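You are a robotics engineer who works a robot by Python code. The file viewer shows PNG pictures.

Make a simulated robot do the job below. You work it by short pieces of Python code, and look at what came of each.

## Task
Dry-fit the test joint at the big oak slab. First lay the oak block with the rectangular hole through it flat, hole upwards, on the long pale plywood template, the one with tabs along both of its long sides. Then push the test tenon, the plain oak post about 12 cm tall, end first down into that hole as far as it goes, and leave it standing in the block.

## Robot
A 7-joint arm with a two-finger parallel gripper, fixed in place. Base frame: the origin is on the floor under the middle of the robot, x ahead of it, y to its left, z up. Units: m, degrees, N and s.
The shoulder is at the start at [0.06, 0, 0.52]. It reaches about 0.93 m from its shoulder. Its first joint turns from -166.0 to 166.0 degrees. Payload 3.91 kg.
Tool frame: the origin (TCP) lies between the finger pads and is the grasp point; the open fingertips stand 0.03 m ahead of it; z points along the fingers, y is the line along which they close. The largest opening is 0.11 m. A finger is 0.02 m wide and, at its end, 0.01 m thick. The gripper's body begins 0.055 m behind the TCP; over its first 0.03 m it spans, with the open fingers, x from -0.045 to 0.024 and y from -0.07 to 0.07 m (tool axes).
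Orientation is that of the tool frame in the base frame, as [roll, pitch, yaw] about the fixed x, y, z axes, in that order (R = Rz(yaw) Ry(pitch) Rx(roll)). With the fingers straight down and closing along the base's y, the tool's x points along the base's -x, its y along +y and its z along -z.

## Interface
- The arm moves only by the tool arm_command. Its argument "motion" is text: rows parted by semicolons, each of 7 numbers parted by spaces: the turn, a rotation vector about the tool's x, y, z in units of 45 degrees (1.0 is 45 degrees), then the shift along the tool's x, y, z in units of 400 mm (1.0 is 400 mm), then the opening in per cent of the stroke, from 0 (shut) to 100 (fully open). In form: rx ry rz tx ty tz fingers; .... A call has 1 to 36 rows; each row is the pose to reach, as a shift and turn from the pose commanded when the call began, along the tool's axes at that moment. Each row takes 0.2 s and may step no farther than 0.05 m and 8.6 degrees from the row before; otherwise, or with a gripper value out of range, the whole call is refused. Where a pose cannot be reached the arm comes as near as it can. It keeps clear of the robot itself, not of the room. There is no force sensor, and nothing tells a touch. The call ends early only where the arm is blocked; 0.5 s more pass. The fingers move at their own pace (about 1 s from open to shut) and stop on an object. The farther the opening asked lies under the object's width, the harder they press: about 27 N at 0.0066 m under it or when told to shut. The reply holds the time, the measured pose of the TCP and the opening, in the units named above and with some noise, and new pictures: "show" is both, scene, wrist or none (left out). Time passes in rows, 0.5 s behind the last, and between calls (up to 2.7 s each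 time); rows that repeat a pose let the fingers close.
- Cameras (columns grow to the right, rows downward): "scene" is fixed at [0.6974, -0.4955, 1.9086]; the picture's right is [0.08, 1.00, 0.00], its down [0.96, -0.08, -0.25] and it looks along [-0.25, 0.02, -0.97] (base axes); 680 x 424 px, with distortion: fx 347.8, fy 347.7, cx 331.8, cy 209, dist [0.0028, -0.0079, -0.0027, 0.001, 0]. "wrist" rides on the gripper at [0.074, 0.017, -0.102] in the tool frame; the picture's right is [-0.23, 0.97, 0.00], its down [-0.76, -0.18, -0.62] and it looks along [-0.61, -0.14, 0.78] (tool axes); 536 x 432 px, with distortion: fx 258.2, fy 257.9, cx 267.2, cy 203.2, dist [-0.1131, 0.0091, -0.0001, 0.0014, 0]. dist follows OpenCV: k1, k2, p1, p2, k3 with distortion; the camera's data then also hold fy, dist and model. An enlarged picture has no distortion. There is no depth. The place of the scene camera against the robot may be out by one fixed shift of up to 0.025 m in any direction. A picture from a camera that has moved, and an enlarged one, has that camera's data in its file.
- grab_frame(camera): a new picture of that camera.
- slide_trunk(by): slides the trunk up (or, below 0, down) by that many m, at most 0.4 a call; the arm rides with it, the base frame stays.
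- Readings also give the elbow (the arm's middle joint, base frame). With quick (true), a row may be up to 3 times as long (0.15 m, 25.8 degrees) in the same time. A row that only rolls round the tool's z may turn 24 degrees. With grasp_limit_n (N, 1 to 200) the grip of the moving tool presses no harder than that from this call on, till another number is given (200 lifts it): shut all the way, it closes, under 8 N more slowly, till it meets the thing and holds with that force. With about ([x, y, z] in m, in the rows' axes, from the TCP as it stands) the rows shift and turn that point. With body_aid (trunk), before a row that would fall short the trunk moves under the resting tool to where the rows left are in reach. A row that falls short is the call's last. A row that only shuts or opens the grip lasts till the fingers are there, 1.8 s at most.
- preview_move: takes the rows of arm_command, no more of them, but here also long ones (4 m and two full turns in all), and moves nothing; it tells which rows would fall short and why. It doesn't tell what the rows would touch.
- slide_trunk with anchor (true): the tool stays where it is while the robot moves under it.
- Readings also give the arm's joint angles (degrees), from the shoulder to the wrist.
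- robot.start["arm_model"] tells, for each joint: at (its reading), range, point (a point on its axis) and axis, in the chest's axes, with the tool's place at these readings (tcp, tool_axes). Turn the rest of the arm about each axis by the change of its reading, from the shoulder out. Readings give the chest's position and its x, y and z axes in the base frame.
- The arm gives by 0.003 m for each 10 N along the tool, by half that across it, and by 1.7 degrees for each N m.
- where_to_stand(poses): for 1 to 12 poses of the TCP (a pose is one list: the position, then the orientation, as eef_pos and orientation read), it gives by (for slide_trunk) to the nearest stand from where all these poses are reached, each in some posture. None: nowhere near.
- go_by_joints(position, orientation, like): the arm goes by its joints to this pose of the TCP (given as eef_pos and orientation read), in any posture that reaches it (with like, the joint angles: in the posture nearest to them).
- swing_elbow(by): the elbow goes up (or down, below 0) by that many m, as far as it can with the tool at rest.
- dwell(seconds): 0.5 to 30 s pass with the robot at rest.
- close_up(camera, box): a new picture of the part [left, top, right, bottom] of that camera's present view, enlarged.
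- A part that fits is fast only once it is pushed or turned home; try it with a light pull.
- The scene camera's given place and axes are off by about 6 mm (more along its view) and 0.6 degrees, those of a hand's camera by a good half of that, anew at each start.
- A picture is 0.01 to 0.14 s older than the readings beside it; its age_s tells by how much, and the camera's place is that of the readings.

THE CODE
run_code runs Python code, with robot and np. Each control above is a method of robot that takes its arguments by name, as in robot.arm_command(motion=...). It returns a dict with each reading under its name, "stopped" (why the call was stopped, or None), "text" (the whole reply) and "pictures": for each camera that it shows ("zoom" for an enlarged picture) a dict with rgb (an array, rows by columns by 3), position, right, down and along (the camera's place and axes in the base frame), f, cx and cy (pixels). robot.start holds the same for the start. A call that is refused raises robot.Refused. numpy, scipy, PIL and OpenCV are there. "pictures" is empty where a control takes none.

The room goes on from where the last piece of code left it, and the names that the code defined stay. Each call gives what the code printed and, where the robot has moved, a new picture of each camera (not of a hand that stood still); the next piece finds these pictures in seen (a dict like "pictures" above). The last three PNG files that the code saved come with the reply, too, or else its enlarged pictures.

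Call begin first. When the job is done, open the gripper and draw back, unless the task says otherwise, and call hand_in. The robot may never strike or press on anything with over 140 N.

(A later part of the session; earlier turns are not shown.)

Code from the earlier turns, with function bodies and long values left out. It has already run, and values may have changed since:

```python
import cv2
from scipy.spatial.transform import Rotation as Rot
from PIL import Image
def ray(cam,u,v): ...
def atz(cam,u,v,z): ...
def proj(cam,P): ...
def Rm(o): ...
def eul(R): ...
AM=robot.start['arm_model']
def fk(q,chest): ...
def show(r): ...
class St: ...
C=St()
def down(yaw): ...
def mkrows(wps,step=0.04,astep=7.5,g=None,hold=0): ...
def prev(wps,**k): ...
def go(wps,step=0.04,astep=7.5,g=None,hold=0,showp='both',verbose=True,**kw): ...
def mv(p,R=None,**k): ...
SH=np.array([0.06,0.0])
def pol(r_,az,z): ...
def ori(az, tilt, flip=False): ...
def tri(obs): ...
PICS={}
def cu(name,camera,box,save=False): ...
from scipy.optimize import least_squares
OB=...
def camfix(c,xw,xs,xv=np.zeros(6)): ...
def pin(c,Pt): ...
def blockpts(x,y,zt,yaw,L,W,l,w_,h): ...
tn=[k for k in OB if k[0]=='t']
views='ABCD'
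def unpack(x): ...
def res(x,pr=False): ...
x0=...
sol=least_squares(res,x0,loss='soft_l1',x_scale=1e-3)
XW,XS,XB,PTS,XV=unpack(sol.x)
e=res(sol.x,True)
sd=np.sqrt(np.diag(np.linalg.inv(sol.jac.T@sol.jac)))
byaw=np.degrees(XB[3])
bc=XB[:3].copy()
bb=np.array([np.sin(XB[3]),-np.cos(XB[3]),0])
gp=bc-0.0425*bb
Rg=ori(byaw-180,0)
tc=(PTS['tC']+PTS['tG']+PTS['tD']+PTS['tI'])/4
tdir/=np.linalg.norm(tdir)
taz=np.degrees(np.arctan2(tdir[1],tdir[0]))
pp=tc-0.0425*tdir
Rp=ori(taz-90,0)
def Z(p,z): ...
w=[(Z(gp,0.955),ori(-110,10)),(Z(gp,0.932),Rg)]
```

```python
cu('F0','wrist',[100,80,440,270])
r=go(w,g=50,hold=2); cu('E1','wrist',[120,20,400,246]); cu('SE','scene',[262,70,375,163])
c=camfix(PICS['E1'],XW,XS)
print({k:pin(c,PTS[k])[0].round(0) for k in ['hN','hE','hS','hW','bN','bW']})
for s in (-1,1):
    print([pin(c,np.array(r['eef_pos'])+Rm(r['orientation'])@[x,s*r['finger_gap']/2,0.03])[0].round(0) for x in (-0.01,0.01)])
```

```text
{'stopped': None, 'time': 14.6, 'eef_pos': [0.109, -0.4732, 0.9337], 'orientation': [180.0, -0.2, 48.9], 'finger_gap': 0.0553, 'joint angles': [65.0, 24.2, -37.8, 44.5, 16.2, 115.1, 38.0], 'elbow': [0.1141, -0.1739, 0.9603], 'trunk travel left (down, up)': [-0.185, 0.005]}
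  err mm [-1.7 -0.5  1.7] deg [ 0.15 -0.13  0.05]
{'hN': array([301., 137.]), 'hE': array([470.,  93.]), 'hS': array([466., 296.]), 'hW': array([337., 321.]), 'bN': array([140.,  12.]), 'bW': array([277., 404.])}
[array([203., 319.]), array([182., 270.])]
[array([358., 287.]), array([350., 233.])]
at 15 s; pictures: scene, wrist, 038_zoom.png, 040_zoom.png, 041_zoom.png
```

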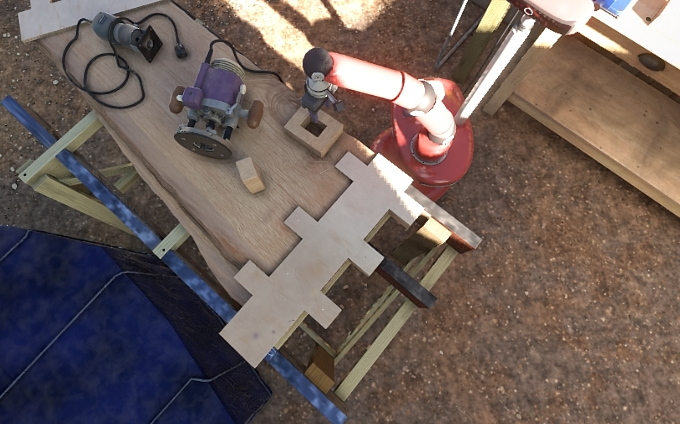

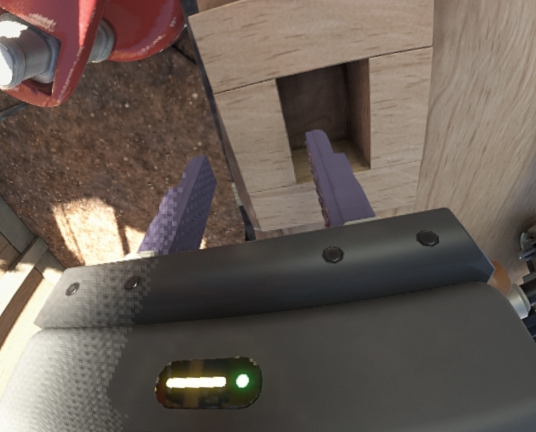

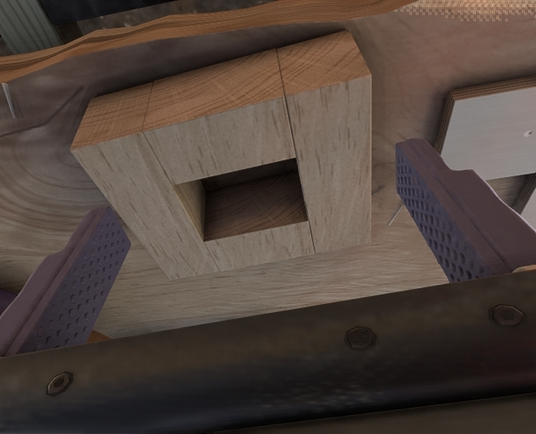

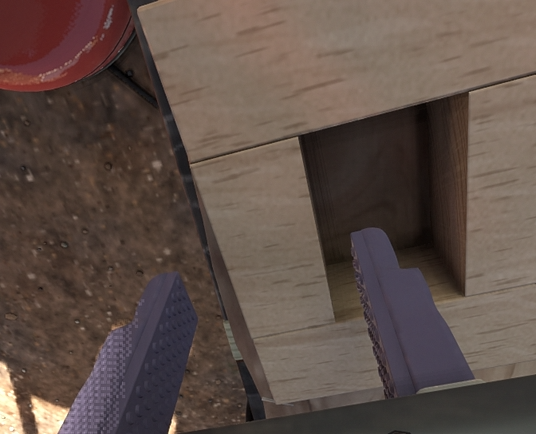

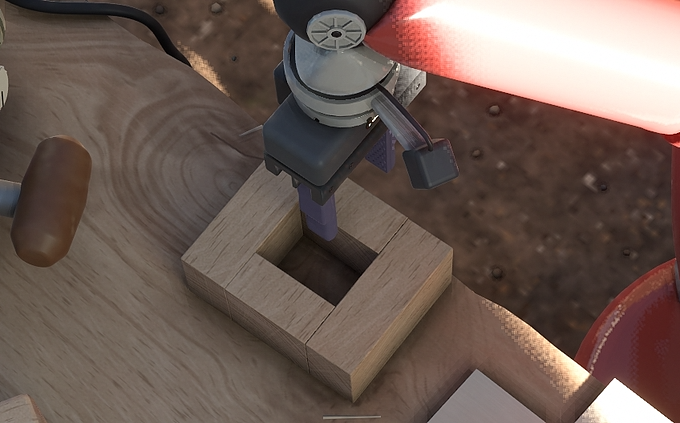

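```python
r=mv(Z(gp,0.879),step=0.012,hold=1)
r=mv(C.p,g=0,hold=6); cu('G1','wrist',[120,20,400,246]); cu('SG','scene',[262,70,375,163])
```

```text
{'stopped': None, 'time': 16.1, 'eef_pos': [0.1088, -0.4722, 0.8794], 'orientation': [179.9, -0.2, 49.0], 'finger_gap': 0.0553, 'joint angles': [59.0, 19.2, -38.1, 61.8, 12.2, 102.6, 38.2], 'elbow': [0.1191, -0.1441, 0.9737], 'trunk travel left (down, up)': [-0.185, 0.005]}
  err mm [-1.9  0.5  0.4] deg [ 0.09 -0.21  0.15]
{'stopped': None, 'time': 17.8, 'eef_pos': [0.1091, -0.472, 0.8798], 'orientation': [180.0, -0.2, 49.0], 'finger_gap': 0.0348, 'joint angles': [59.1, 19.3, -38.1, 61.6, 12.2, 102.9, 38.2], 'elbow': [0.1185, -0.1444, 0.9747], 'trunk travel left (down, up)': [-0.185, 0.005]}
  err mm [-1.6  0.7  0.8] deg [ 0.15 -0.13  0.15]
at 18 s; pictures: scene, wrist, 045_zoom.png, 046_zoom.png
```

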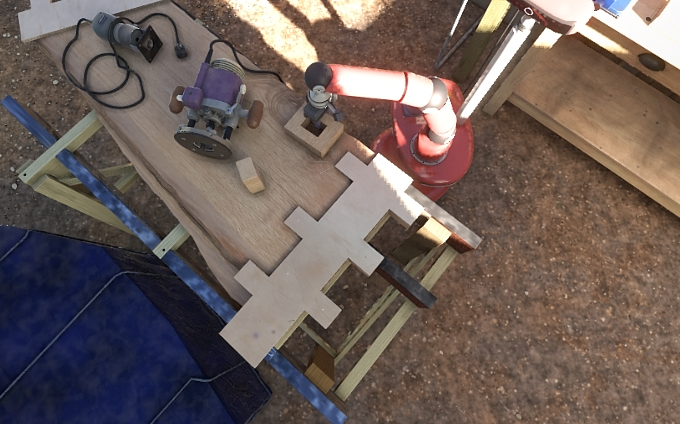

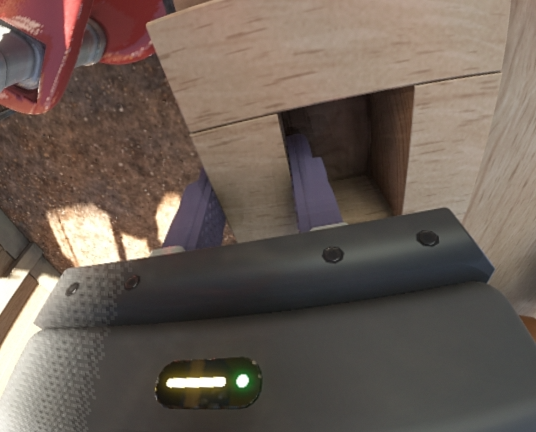

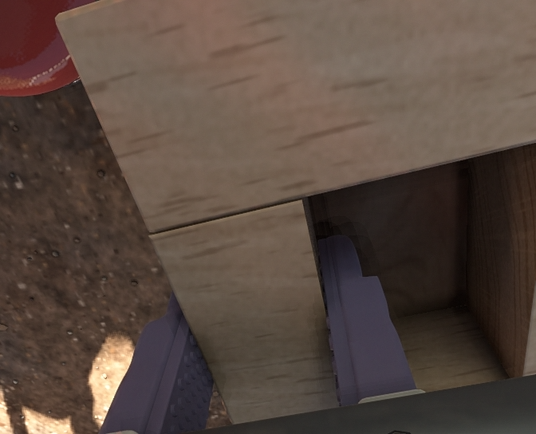

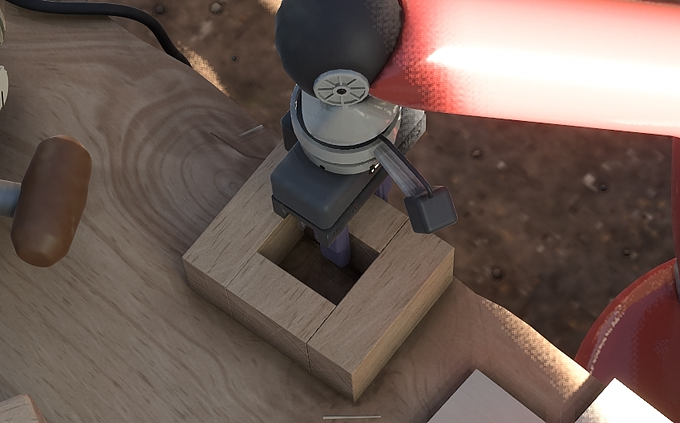

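```python
r=mv(Z(gp,0.922),step=0.008,hold=2); cu('G2','wrist',[120,20,400,246]); cu('SG2','scene',[262,70,375,163])
```

```text
{'stopped': None, 'time': 19.9, 'eef_pos': [0.1103, -0.4717, 0.9231], 'orientation': [-179.9, -0.2, 48.9], 'finger_gap': 0.0348, 'joint angles': [63.3, 22.9, -38.0, 48.5, 15.1, 112.5, 37.9], 'elbow': [0.1154, -0.1682, 0.9619], 'trunk travel left (down, up)': [-0.185, 0.005]}
  err mm [-0.4  1.   1.1] deg [ 0.22 -0.06  0.05]
at 20 s; pictures: scene, wrist, 049_zoom.png, 050_zoom.png
```

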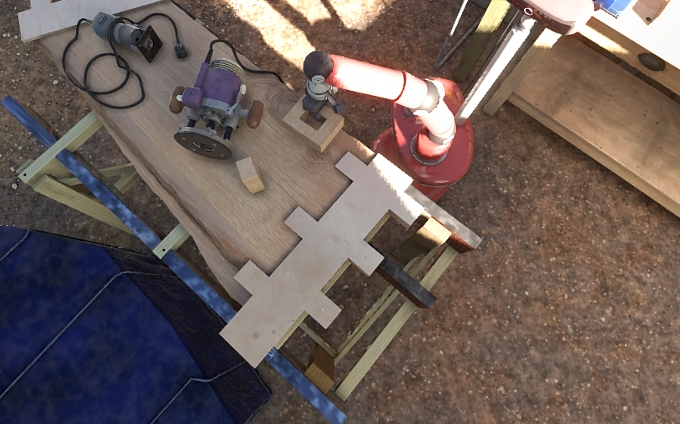

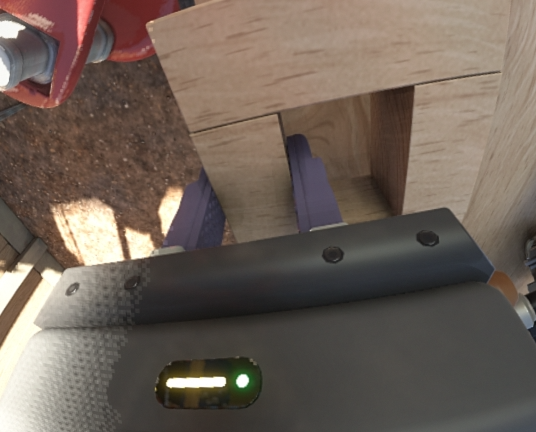

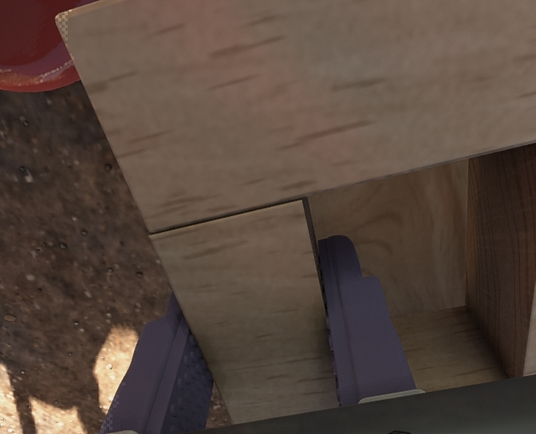

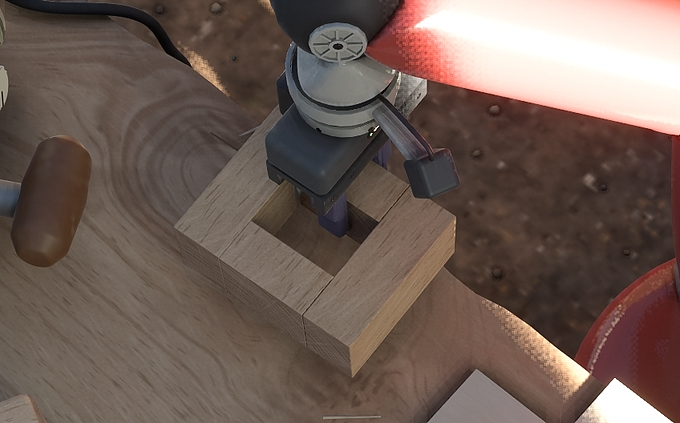

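```python
r=mv(Z(pp,0.922),Rp,step=0.015,hold=2); cu('SH','scene',[320,125,433,226])
```

```text
{'stopped': None, 'time': 25.4, 'eef_pos': [0.3203, -0.2796, 0.9229], 'orientation': [-179.9, -0.1, 44.7], 'finger_gap': 0.0348, 'joint angles': [24.9, 3.4, -24.2, 71.7, 1.5, 105.2, 86.7], 'elbow': [0.1061, -0.0419, 1.0013], 'trunk travel left (down, up)': [-0.185, 0.005]}
  err mm [-1.5  0.9  0.9] deg [ 0.14 -0.    0.02]
at 25 s; pictures: scene, wrist, 053_zoom.png
```

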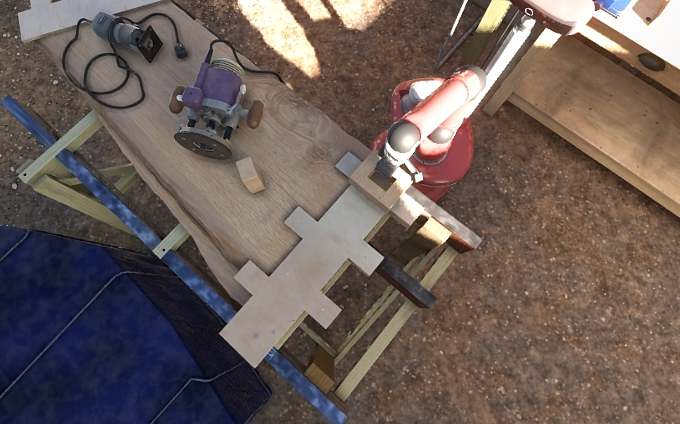

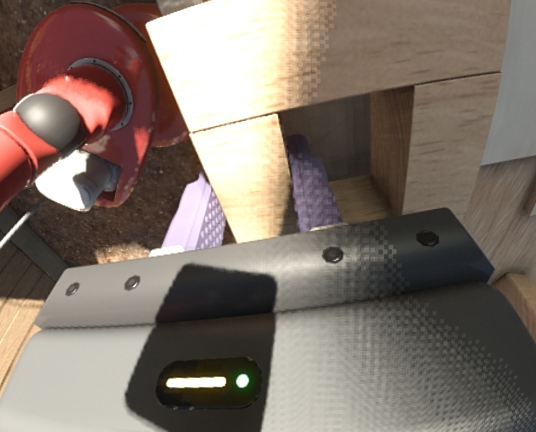

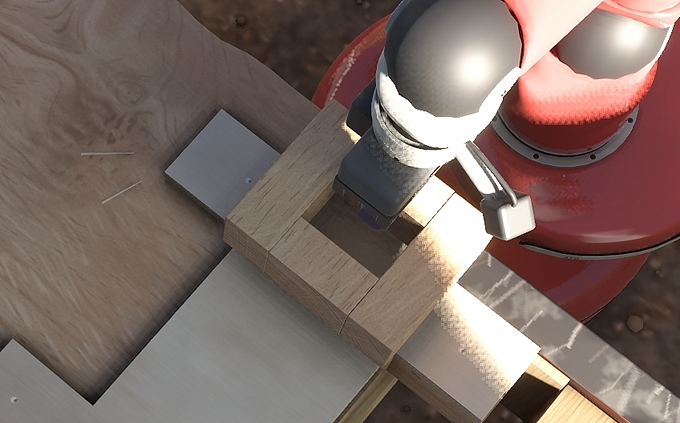

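```python
c=camfix(PICS['STn'],XW,XS)
top=[atz(c,u,v,0.957) for u,v in [(243,158),(333,127),(383,251),(285,281)]]
print(np.array(top)); print(atz(c,423,319,0.837),atz(c,341,351,0.837))
TC=np.mean(top,0); print(TC,np.hypot(*(TC[:2]-SH)),np.degrees(np.arctan2(TC[1],TC[0]-.06)))
for i in range(4):
    d=top[(i+1)%4]-top[i]; print(np.linalg.norm(d),np.degrees(np.arctan2(d[1],d[0])))
rng=np.array(AM['range']); CH=np.array([0.0015,0.001,0.63])
def ik(p,R,q0,wq=1e-4):
    def f(q):
        _,t,Rr=fk(q,CH); return np.r_[(t-p)*10,Rot.from_matrix(Rr@R.T).as_rotvec(),wq*(q-q0)]
    s=least_squares(f,np.clip(q0,rng[:,0]+.1,rng[:,1]-.1),bounds=(rng[:,0],rng[:,1]))
    return s.x,np.linalg.norm(s.fun[:3])/10,np.degrees(np.linalg.norm(s.fun[3:6]))
for t in [55,60,65,70,75,80]:
    for nm,p,az,q0 in [('grasp',Z(TC,0.925),-72,[72,40,0,30,0,50,0]),('lift',Z(TC,0.95),-72,[72,40,0,30,0,50,0]),('over',Z(tc,1.0),-45.3,[45,0,0,90,0,50,0]),('in',Z(tc,0.935),-45.3,[45,0,0,90,0,50,0])]:
        q,e,ea=ik(p,ori(az,t),np.array(q0,float)); print(t,nm,q.round(0),round(e,4),round(ea,1),fk(q,CH)[0][3].round(3))
```

```text
[[ 0.2749 -0.7347  0.957 ]
 [ 0.2623 -0.6904  0.957 ]
 [ 0.3287 -0.6678  0.957 ]
 [ 0.3401 -0.7153  0.957 ]]
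[ 0.3246 -0.6711  0.837 ] [ 0.339  -0.7157  0.837 ]
[ 0.3015 -0.702   0.957 ] 0.7424248571603733 -71.01586850469893
0.046058566351951775 105.90355232192348
0.07016890522485927 18.76281644856207
0.04885177445857025 -76.5680750143745
0.06797899886213553 -163.4622234735824
55 grasp [71. 37. -1. 37. -1. 52.  1.] 0.0 0.0 [ 0.145 -0.24   0.908]
55 lift [71. 43. -1. 20. -1. 62.  1.] 0.0 0.0 [ 0.154 -0.267  0.878]
55 over [ 45. -16.  -2.  93.   1.  48.  -2.] 0.0 0.0 [0.011 0.048 1.   ]
55 in [ 45. -19.  -2. 106.   1.  38.  -2.] 0.0 0.0 [-0.001  0.059  0.997]
60 grasp [70. 32. -1. 47. -1. 41.  2.] 0.0 0.0 [ 0.138 -0.219  0.926]
60 lift [70. 35. -1. 38. -1. 47.  1.] 0.0 0.0 [ 0.142 -0.231  0.915]
60 over [ 45. -19.  -2.  97.   1.  41.  -2.] 0.0 0.0 [0.    0.057 0.997]
60 in [ 44. -21.  -2. 110.   1.  31.  -2.] 0.0 0.0 [-0.01   0.066  0.994]
65 grasp [70. 29. -1. 55. -1. 31.  2.] 0.0 0.0 [ 0.133 -0.204  0.938]
65 lift [70. 31. -1. 48. -1. 36.  2.] 0.0 0.0 [ 0.136 -0.212  0.932]
65 over [ 44. -20.  -2. 101.   1.  34.  -2.] 0.0 0.0 [-0.009  0.065  0.994]
65 in [ 44. -22.  -3. 113.   1.  24.  -2.] 0.0 0.0 [-0.018  0.072  0.991]
70 grasp [70. 27. -2. 61. -1. 22.  2.] 0.0 0.0 [ 0.131 -0.193  0.945]
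70 lift [70. 28. -1. 55. -1. 27.  2.] 0.0 0.0 [ 0.132 -0.199  0.942]
70 over [ 44. -22.  -3. 105.   1.  27.  -2.] 0.0 0.0 [-0.017  0.072  0.992]
70 in [ 43. -23.  -3. 117.   1.  16.  -2.] 0.0 0.0 [-0.025  0.076  0.989]
75 grasp [69. 26. -3. 66. -1. 13.  2.] 0.0 0.0 [ 0.13  -0.185  0.95 ]
75 lift [69. 27. -2. 61. -1. 18.  2.] 0.0 0.0 [ 0.13  -0.189  0.948]
75 over [ 43. -23.  -3. 109.   1.  19.  -2.] 0.0 0.0 [-0.024  0.077  0.989]
75 in [ 42. -24.  -4. 120.   0.   9.  -2.] 0.0 0.0 [-0.03   0.079  0.987]
80 grasp [68. 25. -4. 70. -0.  5.  2.] 0.0 0.0 [ 0.13  -0.18   0.953]
80 lift [69. 25. -3. 65. -1.  9.  2.] 0.0 0.0 [ 0.129 -0.182  0.952]
80 over [ 43. -24.  -3. 113.   0.  12.  -2.] 0.0 0.0 [-0.03   0.08   0.987]
80 in [ 42. -25.  -4. 124.  -1.   1.  -1.] 0.0 0.0 [-0.034  0.081  0.986]
at 25 s; pictures: none, as the robot has not moved
```

```python
pp2=pp+0.004*tdir
r=go([(Z(pp2,0.90),Rp)],step=0.006)
r=go([(Z(pp2,0.892),Rp)],step=0.002,hold=1); cu('H1','wrist',[120,20,400,246])
r=go([(Z(pp2,0.889),Rp)],step=0.001,hold=1); cu('H2','wrist',[120,20,400,246]); cu('SH2','scene',[320,125,433,226])
```

```text
{'stopped': None, 'time': 26.6, 'eef_pos': [0.3245, -0.2829, 0.9004], 'orientation': [-179.9, 0.0, 44.7], 'finger_gap': 0.0348, 'joint angles': [24.6, 2.9, -23.9, 76.0, 1.3, 101.4, 87.1], 'elbow': [0.1007, -0.0373, 0.9998], 'trunk travel left (down, up)': [-0.185, 0.005]}
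  err mm [-0.1  0.5  0.4] deg [0.07 0.07 0.02]
{'stopped': None, 'time': 27.9, 'eef_pos': [0.3242, -0.2826, 0.8916], 'orientation': [-179.8, 0.0, 44.7], 'finger_gap': 0.0348, 'joint angles': [24.5, 2.5, -23.9, 78.0, 1.1, 99.9, 87.2], 'elbow': [0.1015, -0.035, 1.0025], 'trunk travel left (down, up)': [-0.185, 0.005]}
  err mm [-0.4  0.8 -0.4] deg [0.14 0.14 0.02]
{'stopped': None, 'time': 29.1, 'eef_pos': [0.3225, -0.2828, 0.8925], 'orientation': [180.0, -0.2, 44.6], 'finger_gap': 0.0348, 'joint angles': [24.4, 2.3, -23.8, 78.4, 1.1, 99.5, 87.3], 'elbow': [0.0991, -0.032, 1.0012], 'trunk travel left (down, up)': [-0.185, 0.005]}
  err mm [-2.1  0.6  3.5] deg [ 0.14 -0.14 -0.08]
at 29 s; pictures: scene, wrist, 057_zoom.png, 059_zoom.png, 060_zoom.png
```

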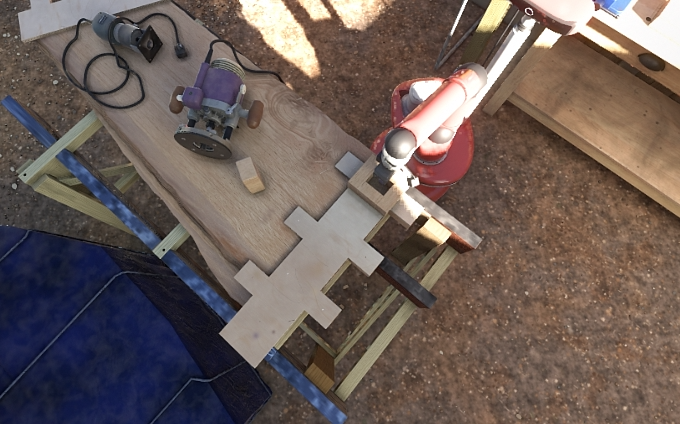

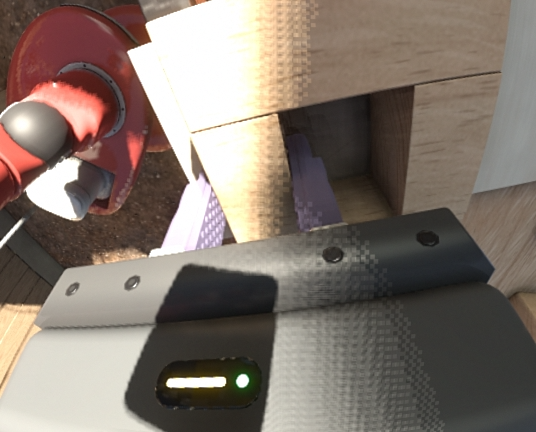

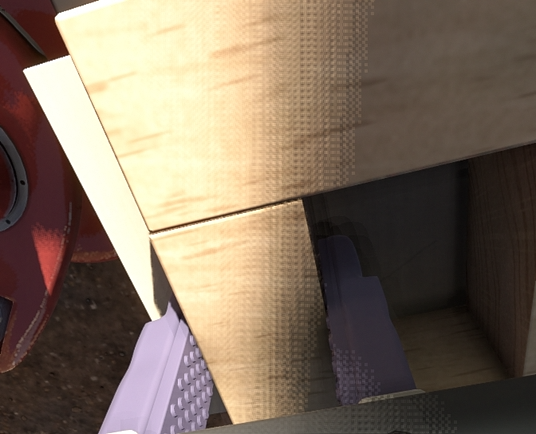

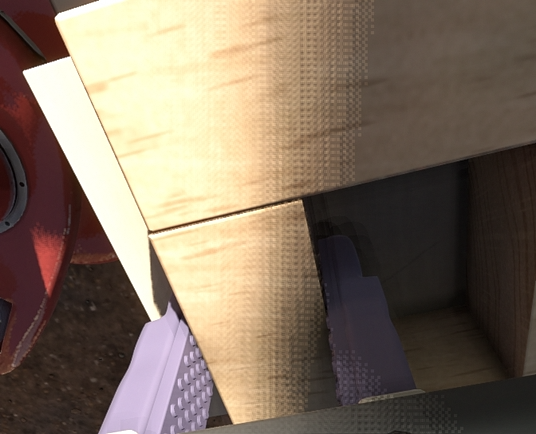

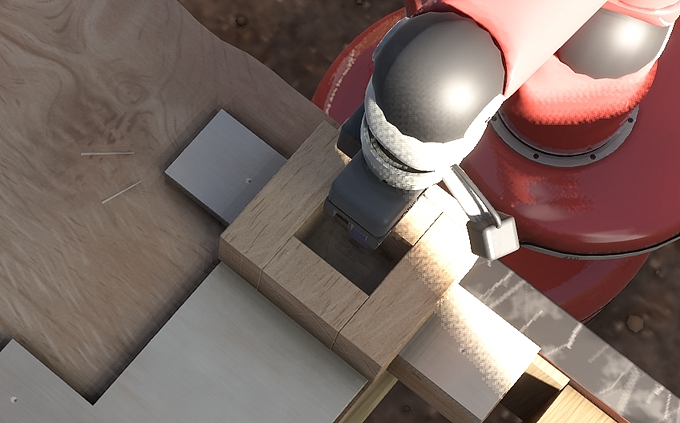

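```python
r=go([(Z(pp2,0.891),Rp)],verbose=False)
r=mv(C.p,g=50,hold=4)
r=go([(Z(pp2,0.945),Rp)],step=0.012,hold=1); cu('I1','wrist',[150,0,450,242],True)
w=[(Z(tc-0.02*tdir,0.975),ori(-100,10)),(Z(tc-0.055*tdir,0.97),ori(taz,12))]
prev(w)
r=go(w,g=100,hold=2); cu('J1','wrist',[110,0,410,242],True); cu('SJ','scene',[320,135,433,226],True)
```

```text
{'stopped': None, 'time': 30.9, 'eef_pos': [0.3243, -0.2826, 0.8929], 'orientation': [180.0, -0.1, 44.7], 'finger_gap': 0.0548, 'joint angles': [24.5, 2.4, -23.9, 78.2, 1.1, 99.6, 87.2], 'elbow': [0.1003, -0.037, 1.0028], 'trunk travel left (down, up)': [-0.185, 0.005]}
  err mm [-0.3  0.8  1.9] deg [ 0.07 -0.07  0.02]
{'stopped': None, 'time': 32.5, 'eef_pos': [0.3237, -0.2831, 0.9471], 'orientation': [180.0, -0.1, 44.7], 'finger_gap': 0.0548, 'joint angles': [25.9, 6.1, -24.8, 64.6, 2.9, 109.9, 85.6], 'elbow': [0.1219, -0.0484, 0.9998], 'trunk travel left (down, up)': [-0.185, 0.005]}
  err mm [-0.9  0.3  2.1] deg [ 0.07 -0.07  0.02]
every row is in reach
{'stopped': None, 'time': 35.9, 'eef_pos': [0.3124, -0.2714, 0.9725], 'orientation': [180.0, 11.8, 134.6], 'finger_gap': 0.1102, 'joint angles': [26.1, -2.4, -20.0, 69.9, -0.6, 100.6, -1.0], 'elbow': [0.0696, -0.0205, 1.0083], 'trunk travel left (down, up)': [-0.185, 0.005]}
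  err mm [-0.6  0.2  2.5] deg [ 0.14  0.14 -0.08]
at 36 s; pictures: scene, wrist, I1.png, J1.png, SJ.png
```

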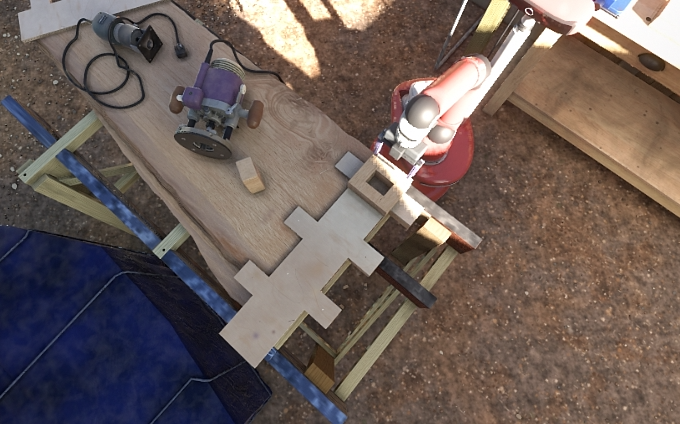

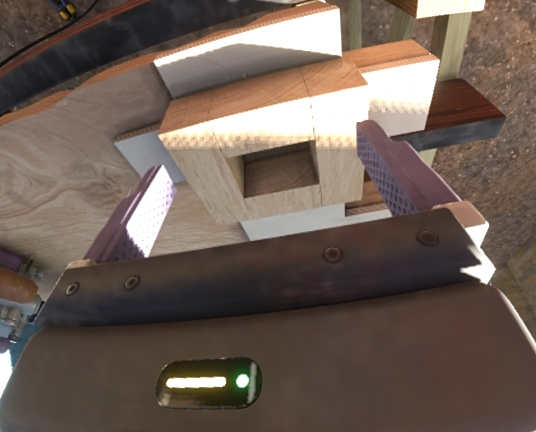

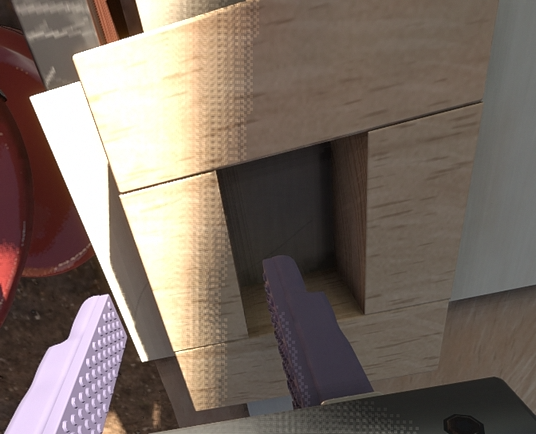

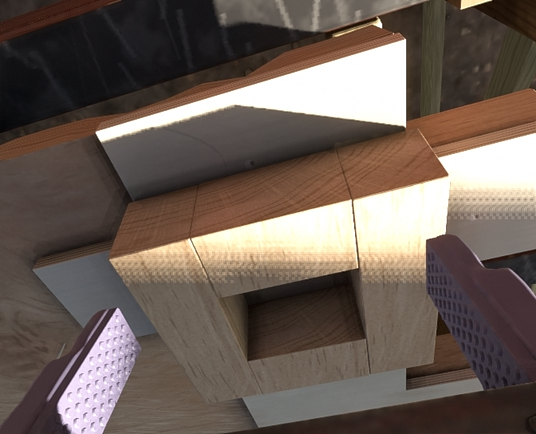

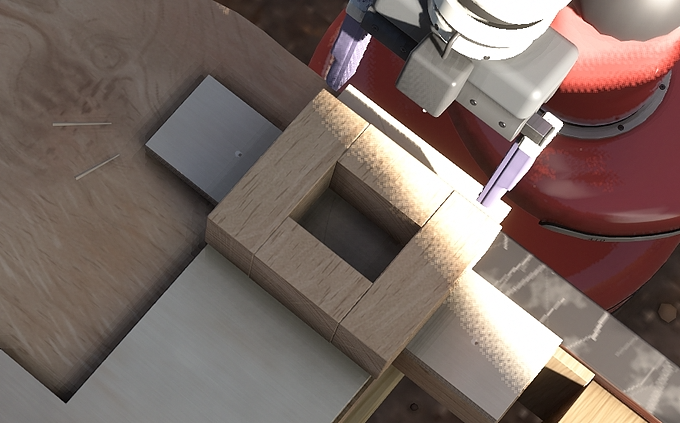

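```python
C.p=C.p+[0,0,0.0018]
OB2={'bN':[('I1',73,55),('J1',448,176)],'bW':[('I1',196,410),('J1',109,260),('SJ',324,88)],'bS':[('I1',439,371),('J1',206,402),('SJ',206,217)],'bE':[('J1',434,362),('SJ',385,361)],
'hN':[('I1',217,170),('J1',359,268),('SJ',420,226)],'hE':[('I1',369,130),('J1',366,340),('SJ',373,283)],'hS':[('I1',364,314),('J1',247,361),('SJ',289,215)],'hW':[('I1',248,337),('J1',219,297),('SJ',336,160)],'bN0':[('J1',419,127)]}
def fitblock(OB2,x0,names=None):
    def f(x):
        pts=blockpts(*x,0.15,0.12,0.07,0.05,0.05); o=[]
        for k,l in OB2.items():
            for n,u,v in l:
                if names is None or n in names: o+=list(pin(camfix(PICS[n],XW,XS),pts[k])[0]-[u,v])
        return np.array(o)
    s=least_squares(f,x0,loss='soft_l1',x_scale=1e-3); return s.x,np.sqrt((s.fun**2).mean())
for nm in [None,['I1'],['J1'],['SJ']]:
    x,e=fitblock(OB2,[0.354,-0.313,0.899,np.radians(44.7)],nm); print(nm,x[:3],np.degrees(x[3]),e)
c=camfix(PICS['STn'],XW,XS)
print([atz(c,236,85,z) for z in (0.88,0.92,0.95)])
w=[(pol(0.45,-60,1.01),ori(-60,35)),(pol(0.55,-71,1.01),ori(-72,58))]
prev(w)
r=go(w,step=0.03,astep=5,hold=2); cu('K1','wrist',[110,0,410,242],True)
```

```text
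None [ 0.3557 -0.3129  0.8993] 44.43360782760973 1.4691384725550736
['I1'] [ 0.3557 -0.3125  0.8987] 44.52911971740285 0.8429886729778827
['J1'] [ 0.3561 -0.3135  0.8995] 44.69891463443218 1.1261166708831092
['SJ'] [ 0.3542 -0.313   0.8966] 44.438156716521625 0.8760258216578025
[array([ 0.1997, -0.7585,  0.88  ]), array([ 0.2186, -0.7476,  0.92  ]), array([ 0.2327, -0.7395,  0.95  ])]
every row is in reach
{'stopped': None, 'time': 39.5, 'eef_pos': [0.239, -0.5195, 1.0087], 'orientation': [179.8, 57.8, 108.1], 'finger_gap': 0.1102, 'joint angles': [38.4, 1.6, -33.4, 75.7, 0.5, 45.1, 0.6], 'elbow': [0.0779, -0.0447, 1.0027], 'trunk travel left (down, up)': [-0.185, 0.005]}
  err mm [-0.1  0.5 -1.3] deg [ 0.22 -0.04  0.27]
at 40 s; pictures: scene, wrist, K1.png
```

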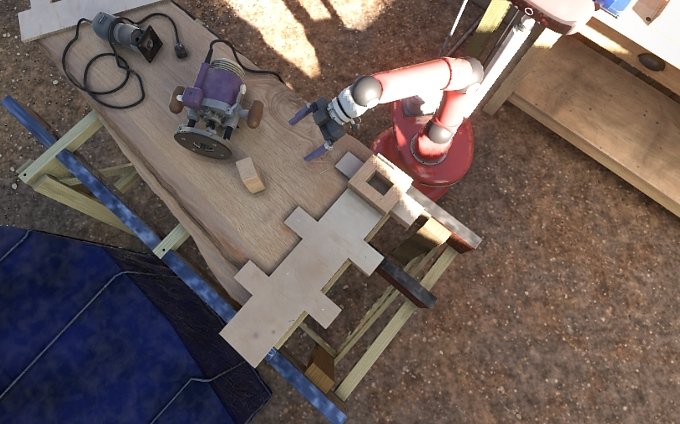

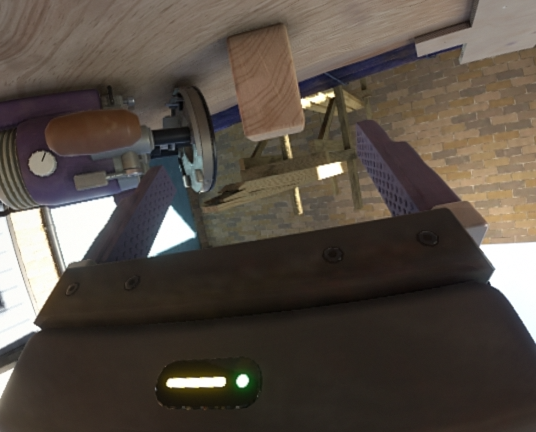

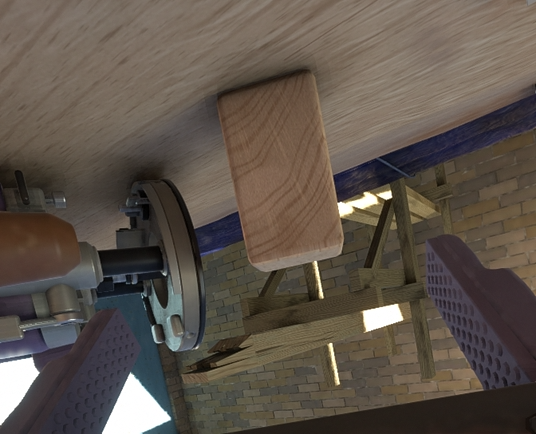

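```python
cu('K2','wrist',[190,10,350,150],True)
w=[(pol(0.625,-71,0.95),ori(-73,60))]
prev(w)
r=go(w,step=0.02,astep=5,hold=2); cu('L1','wrist',[170,0,390,190],True); cu('L2','wrist',[0,30,300,272],True)
```

```text
every row is in reach
{'stopped': None, 'time': 41.0, 'eef_pos': [0.2631, -0.5907, 0.9483], 'orientation': [179.7, 60.0, 106.6], 'finger_gap': 0.1102, 'joint angles': [43.5, 11.7, -33.4, 76.2, 10.8, 34.0, -4.9], 'elbow': [0.122, -0.0933, 0.9904], 'trunk travel left (down, up)': [-0.185, 0.005]}
  err mm [-0.4  0.2 -1.7] deg [ 0.04 -0.14 -0.14]
at 41 s; pictures: scene, wrist, K2.png, L1.png, L2.png
```

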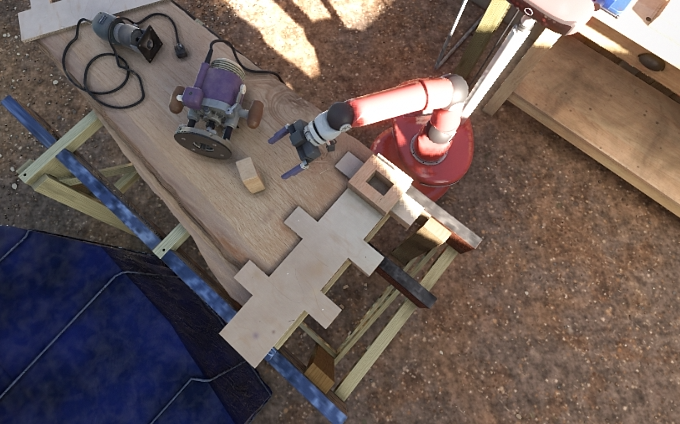

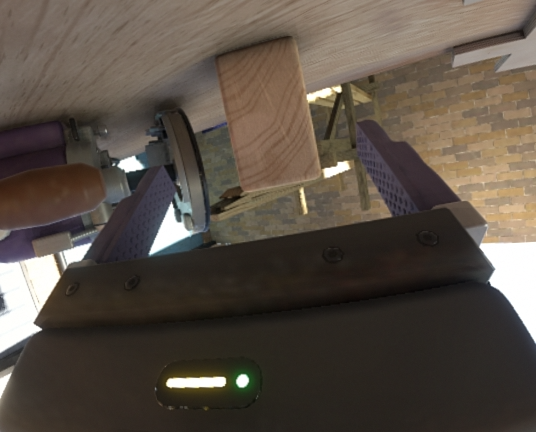

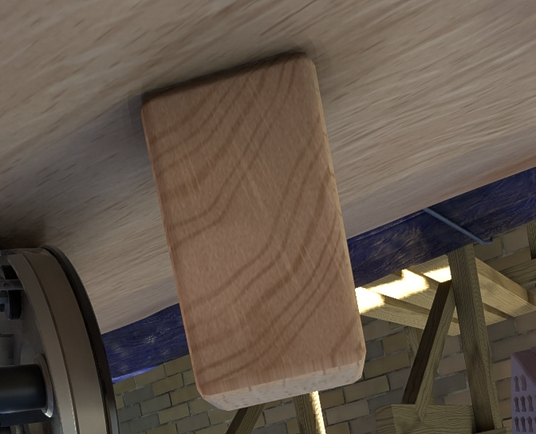

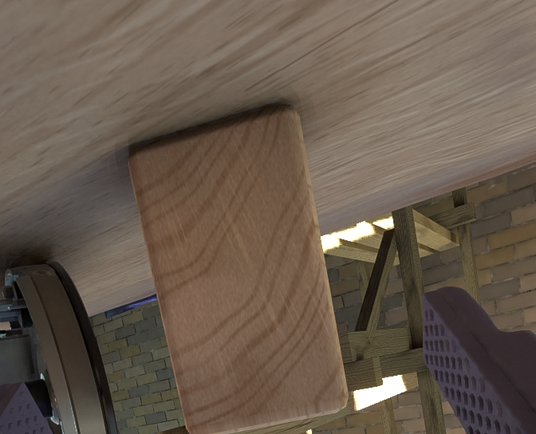

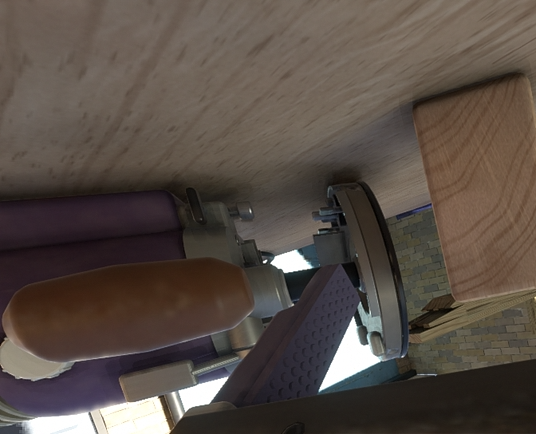

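```python
from scipy.spatial import ConvexHull
sg=np.array([[i,j,k] for i in(-1,1) for j in(-1,1) for k in(-1,1)])
def tenverts(ctr,R,dim,rad): return ctr+(sg*(np.array(dim)/2-rad))@R.T
_d=np.array([[np.cos(a)*np.cos(b),np.sin(a)*np.cos(b),np.sin(b)] for a in np.arange(0,6.28,np.pi/8) for b in np.arange(-np.pi/2,np.pi/2+.01,np.pi/8)])
def outline(c,ctr,R,dim,rad):
    V=(tenverts(ctr,R,dim,rad)[:,None]+rad*(_d@R.T)[None]).reshape(-1,3)
    uv=pin(c,V); h=ConvexHull(uv); return uv[h.vertices],h.equations
def silres(c,ctr,R,dim,rad,pts):
    _,eq=outline(c,ctr,R,dim,rad); pts=np.array(pts,float); return (pts@eq[:,:2].T+eq[:,2]).max(1)
SIL={'K2':[(144,120),(168,240),(192,360),(319,80),(347,240),(364,340),(180,87),(280,58),(240,407),(340,385)],
'L1':[(132,170),(158,298),(183,415),(302,125),(322,245),(345,385),(160,138),(270,107),(300,423)],
'STn':[(265,150),(315,132),(249,180),(277,258),(300,297),(330,337),(360,343),(405,327),(400,258),(416,300),(345,147),(358,168)]}
OB['hN'].append(('E1',299,136)); OB['hE'].append(('E1',469,92)); OB['hS'].append(('E1',465,296)); OB['hW'].append(('E1',335,320)); OB['bN'].append(('E1',139,7)); OB['bW'].append(('E1',274,404))
OB['tJ']=OB['tJ'][:2]; OB.pop('bS0')
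OB['tF']+= [('I1',30,96),('J1',405,40)]; OB['tE']+=[('I1',143,362),('J1',96,132)]; OB['tA']+=[('J1',33,269),('SJ',208,74)]
views='ABCDEIJKL'; nv=len(views); nt=len(tn)
def Rz(a): return Rot.from_rotvec([0,0,a]).as_matrix()
def res2(x,pr=False):
    xw,xs=x[:6],x[6:12]; b1=x[12:16]; b2=x[16:19]; te=x[19:26]; zt=b1[2]-0.05+0.012
    pts=blockpts(*b1,0.15,0.12,0.07,0.05,0.05); pts2=blockpts(b2[0],b2[1],zt+0.05,b2[2],0.15,0.12,0.07,0.05,0.05)
    for i,k in enumerate(tn): pts[k]=np.r_[x[26+2*i:28+2*i],zt]
    xv=x[26+2*nt:].reshape(-1,6); out=[]
    cams={n:camfix(c,xw,xs,xv[views.index(n[0])] if c['camera']=='wrist' else np.zeros(6)) for n,c in PICS.items() if c['camera']=='scene' or n[0] in views}
    for O,pp_ in ((OB,pts),(OB2,pts2)):
        for k,o in O.items():
            for n,u,v in o:
                e=pin(cams[n],pp_[k])[0]-[u,v]; out+=list(e)
                if pr and np.abs(e).max()>2.5: print(k,n,e.round(1))
    ctr=np.array([te[0],te[1],b1[2]-0.05+te[5]/2])
    for n,l in SIL.items():
        e=silres(cams[n],ctr,Rz(te[2]),te[3:6],te[6],l); out+=list(e)
        if pr: print(n,e.round(1))
    out+=list(xw[:3]/0.003)+list(xw[3:]/np.radians(0.35))+list(xs[:3]/0.015)+list(xs[3:]/np.radians(0.6))
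    out+=list((xv[:,:3]/0.0007).ravel())+list((xv[:,3:]/np.radians(0.15)).ravel())+[(te[6]-0.004)/0.002]
    return np.array(out)
x0=np.r_[XW,XS,XB[:4],0.3557,-0.3129,np.radians(44.5),0.3015,-0.702,np.radians(17.5),0.068,0.048,0.12,0.004,np.concatenate([PTS[k][:2] for k in tn]),np.zeros(6*nv)]
sol2=least_squares(res2,x0,loss='soft_l1',x_scale=1e-3,max_nfev=30)
x=sol2.x; e=res2(x,True); print('rms',np.sqrt((e**2).mean())); sd=np.sqrt(np.diag(np.linalg.inv(sol2.jac.T@sol2.jac)))
XW,XS=x[:6],x[6:12]
print('wrist',XW[:3],np.degrees(XW[3:]),sd[:3]); print('scene',XS[:3],np.degrees(XS[3:])); print('b1',x[12:15],np.degrees(x[15]),sd[12:16]); print('b2',x[16:18],np.degrees(x[18]),sd[16:19]); print('tenon',x[19:21],np.degrees(x[21]),x[22:26],sd[19:26])
ZS=x[14]-0.05; TE=x[19:26].copy(); B2=x[16:19].copy()
def overlay(n,polys,name=None,s=2):
    im=cv2.resize(np.ascontiguousarray(PICS[n]['rgb']),None,fx=s,fy=s,interpolation=cv2.INTER_CUBIC)
    for p,col in polys: cv2.polylines(im,[((p+0.5)*s*16-8).round().astype(np.int32)],True,col,1,cv2.LINE_AA,4)
    Image.fromarray(im).save((name or n+'_ov')+'.png')
for n in ['STn','L1']:
    overlay(n,[(outline(camfix(PICS[n],XW,XS),np.r_[TE[:2],ZS+TE[5]/2],Rz(TE[2]),TE[3:6],TE[6])[0],(0,255,0))])
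```

```text
bN C1 [-0.8 -4.6]
bS C1 [-3.6  1.4]
tA D2 [ 3.5 -0.5]
K2 [-0.1  0.2  0.5  0.8  0.5 -0.2 -0.7  0.1 -0.5 -0.6]
L1 [-1.5  0.1  0.3  0.3 -0.2 -1.   0.3  0.3  3.3]
STn [ 0.  -0.2  0.3 -0.2 -0.3  0.4 -0.7  0.1 -0.5  0.  -0.1  0.6]
rms 0.8685643645935119
wrist [-0.0036  0.0048  0.0013] [-0.2819  0.019   0.0612] [0.0006 0.0007 0.0012]
scene [-0.007   0.0178 -0.0078] [ 0.1181 -0.401  -0.1598]
b1 [ 0.1436 -0.5007  0.8855] 49.0281202434029 [0.0006 0.0005 0.0012 0.0023]
b2 [ 0.3564 -0.3123] 44.662733344849244 [0.0006 0.0006 0.0031]
tenon [ 0.3026 -0.7027] 17.298602392821337 [0.0701 0.0482 0.1208 0.0062] [0.0008 0.0008 0.0091 0.0005 0.0006 0.001  0.0017]
at 41 s; pictures: STn_ov.png, L1_ov.png
```

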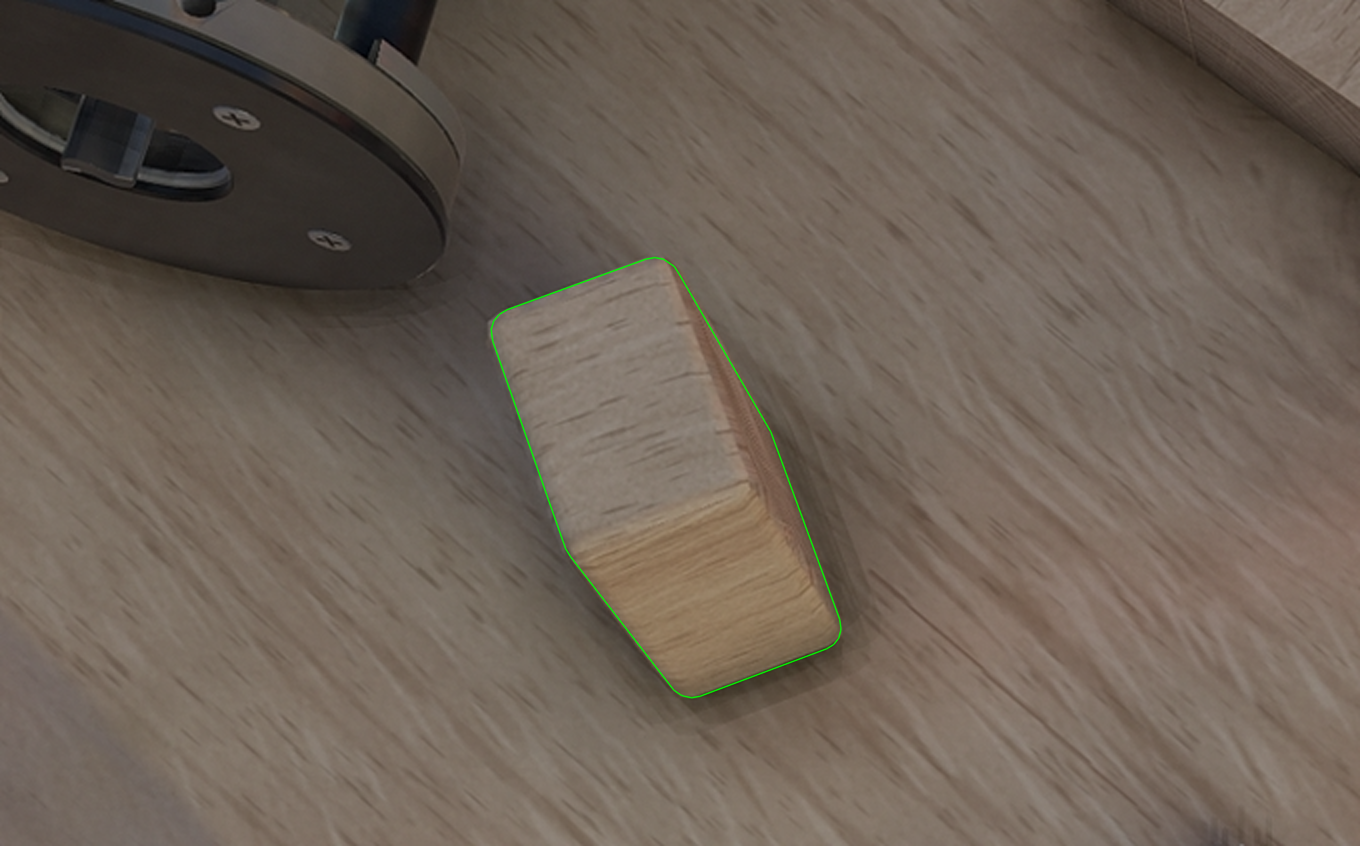

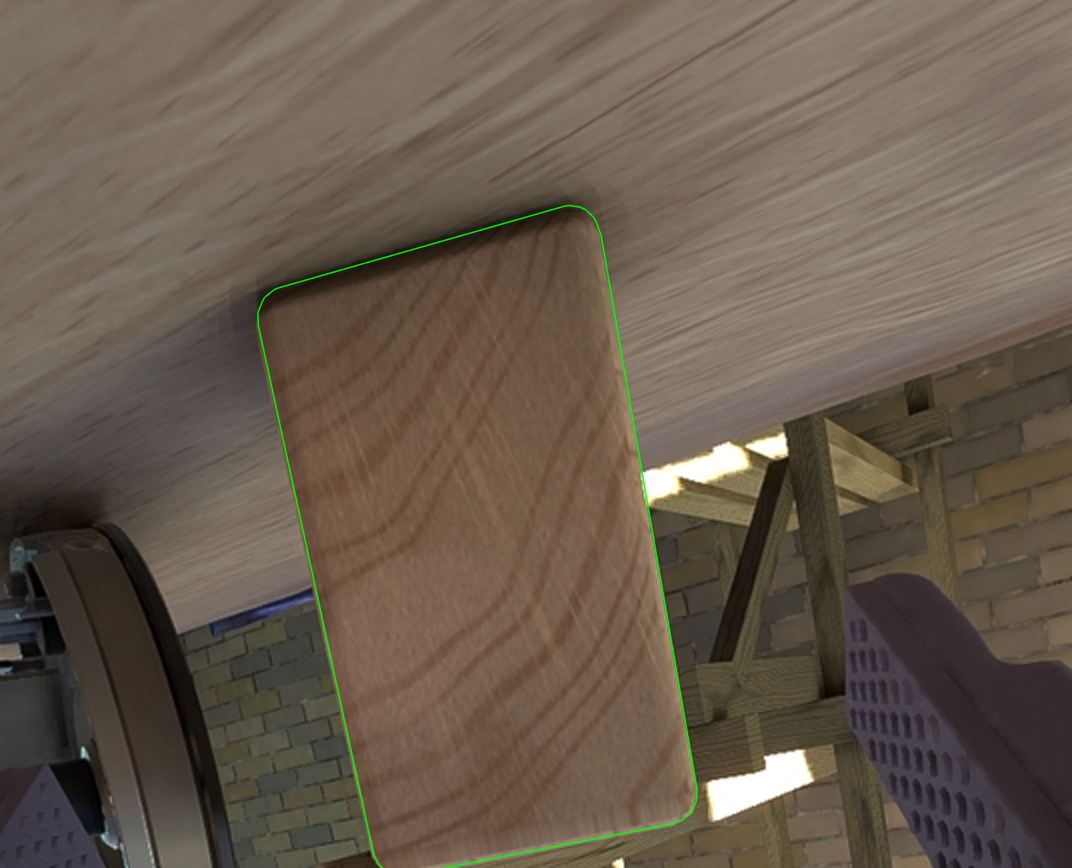

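```python
C.p=C.p-[0,0,0.001]
taz2=np.degrees(TE[2])-90; trad=np.array([np.cos(np.radians(taz2)),np.sin(np.radians(taz2)),0])
Gp=np.r_[TE[:2],ZS+0.12-0.032]; Rt=ori(taz2,60)
prev([(Gp-0.062*trad+[0,0,0.01],Rt),(Gp,Rt),(Gp+[0,0,0.03],Rt),(Gp-0.1*trad+[0,0,0.08],Rt)])
r=go([(Gp-0.062*trad+[0,0,0.008],Rt)],step=0.012,g=84,hold=2); cu('M1','wrist',[130,20,410,246],True); cu('SM','scene',[205,120,318,191],True)
```

```text
every row is in reach
{'stopped': None, 'time': 43.1, 'eef_pos': [0.2836, -0.6439, 0.9322], 'orientation': [179.8, 59.8, 107.1], 'finger_gap': 0.0922, 'joint angles': [50.5, 21.5, -30.2, 65.7, 18.5, 36.0, -8.8], 'elbow': [0.1529, -0.1417, 0.9661], 'trunk travel left (down, up)': [-0.185, 0.005]}
  err mm [-0.5 -0.4  0.7] deg [ 0.22 -0.04 -0.03]
at 43 s; pictures: scene, wrist, M1.png, SM.png
```

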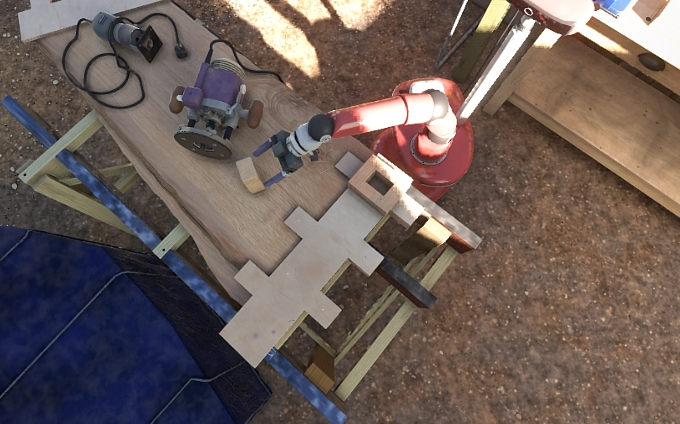

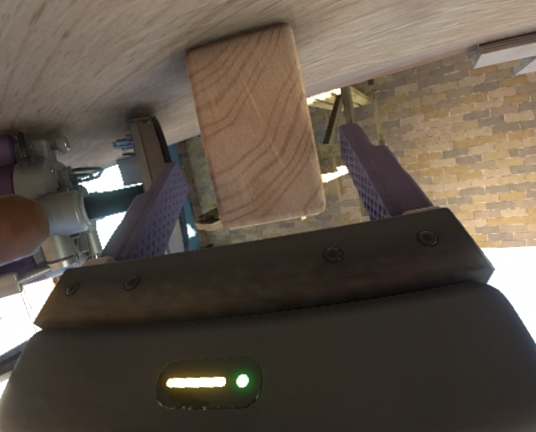

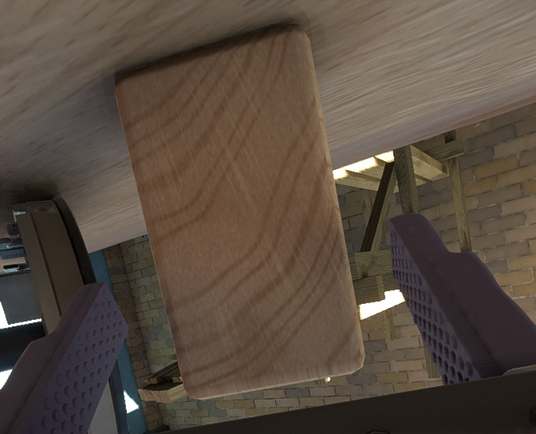

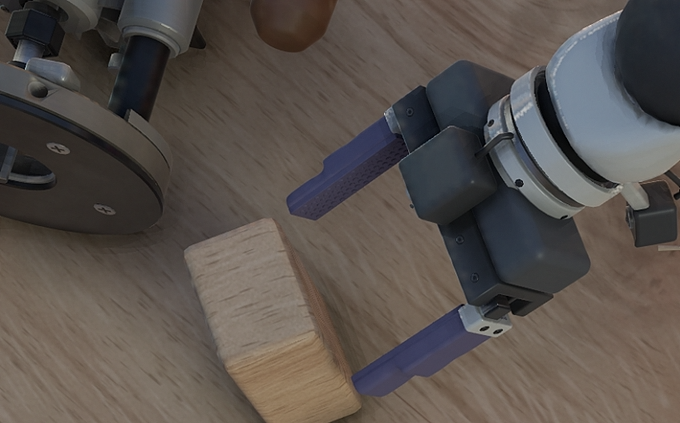

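```python
ctr=np.r_[TE[:2],ZS+TE[5]/2]
c=camfix(PICS['M1'],XW,XS)
e=silres(c,ctr,Rz(TE[2]),TE[3:6],TE[6],[(118,105),(147,234),(181,380),(311,50),(334,175),(359,318),(160,58),(270,29),(230,395),(330,377)]); print(e)
cs=camfix(PICS['SM'],XW,XS)
def fingers(c,p,R,gap):
    return [pin(c,p+np.array([[x,s*gap/2,z] for x,z in [(-.01,.03),(.01,.03),(.01,-.02),(-.01,-.02)]])@R.T) for s in(-1,1)]
overlay('SM',[(f,(0,255,0)) for f in fingers(cs,C.p,C.R,0.0922)])
if np.abs(e).max()<6:
    r=go([(Gp,Rt)],step=0.008,hold=2); cu('N1','wrist',[100,0,440,274],True); cu('SN','scene',[205,120,318,191],True)
```

```text
[ 2.803   3.8451  3.877  -1.9978 -0.8985 -0.9334  4.5618  1.4769  2.1124  1.731 ]
{'stopped': None, 'time': 45.2, 'eef_pos': [0.3029, -0.7046, 0.9233], 'orientation': [179.8, 59.8, 107.1], 'finger_gap': 0.0922, 'joint angles': [57.8, 34.1, -28.0, 46.8, 22.8, 42.5, -8.0], 'elbow': [0.1724, -0.2103, 0.9195], 'trunk travel left (down, up)': [-0.185, 0.005]}
  err mm [ 0.3 -1.9 -0.2] deg [ 0.22 -0.04 -0.03]
at 45 s; pictures: scene, wrist, SM_ov.png, N1.png, SN.png
```

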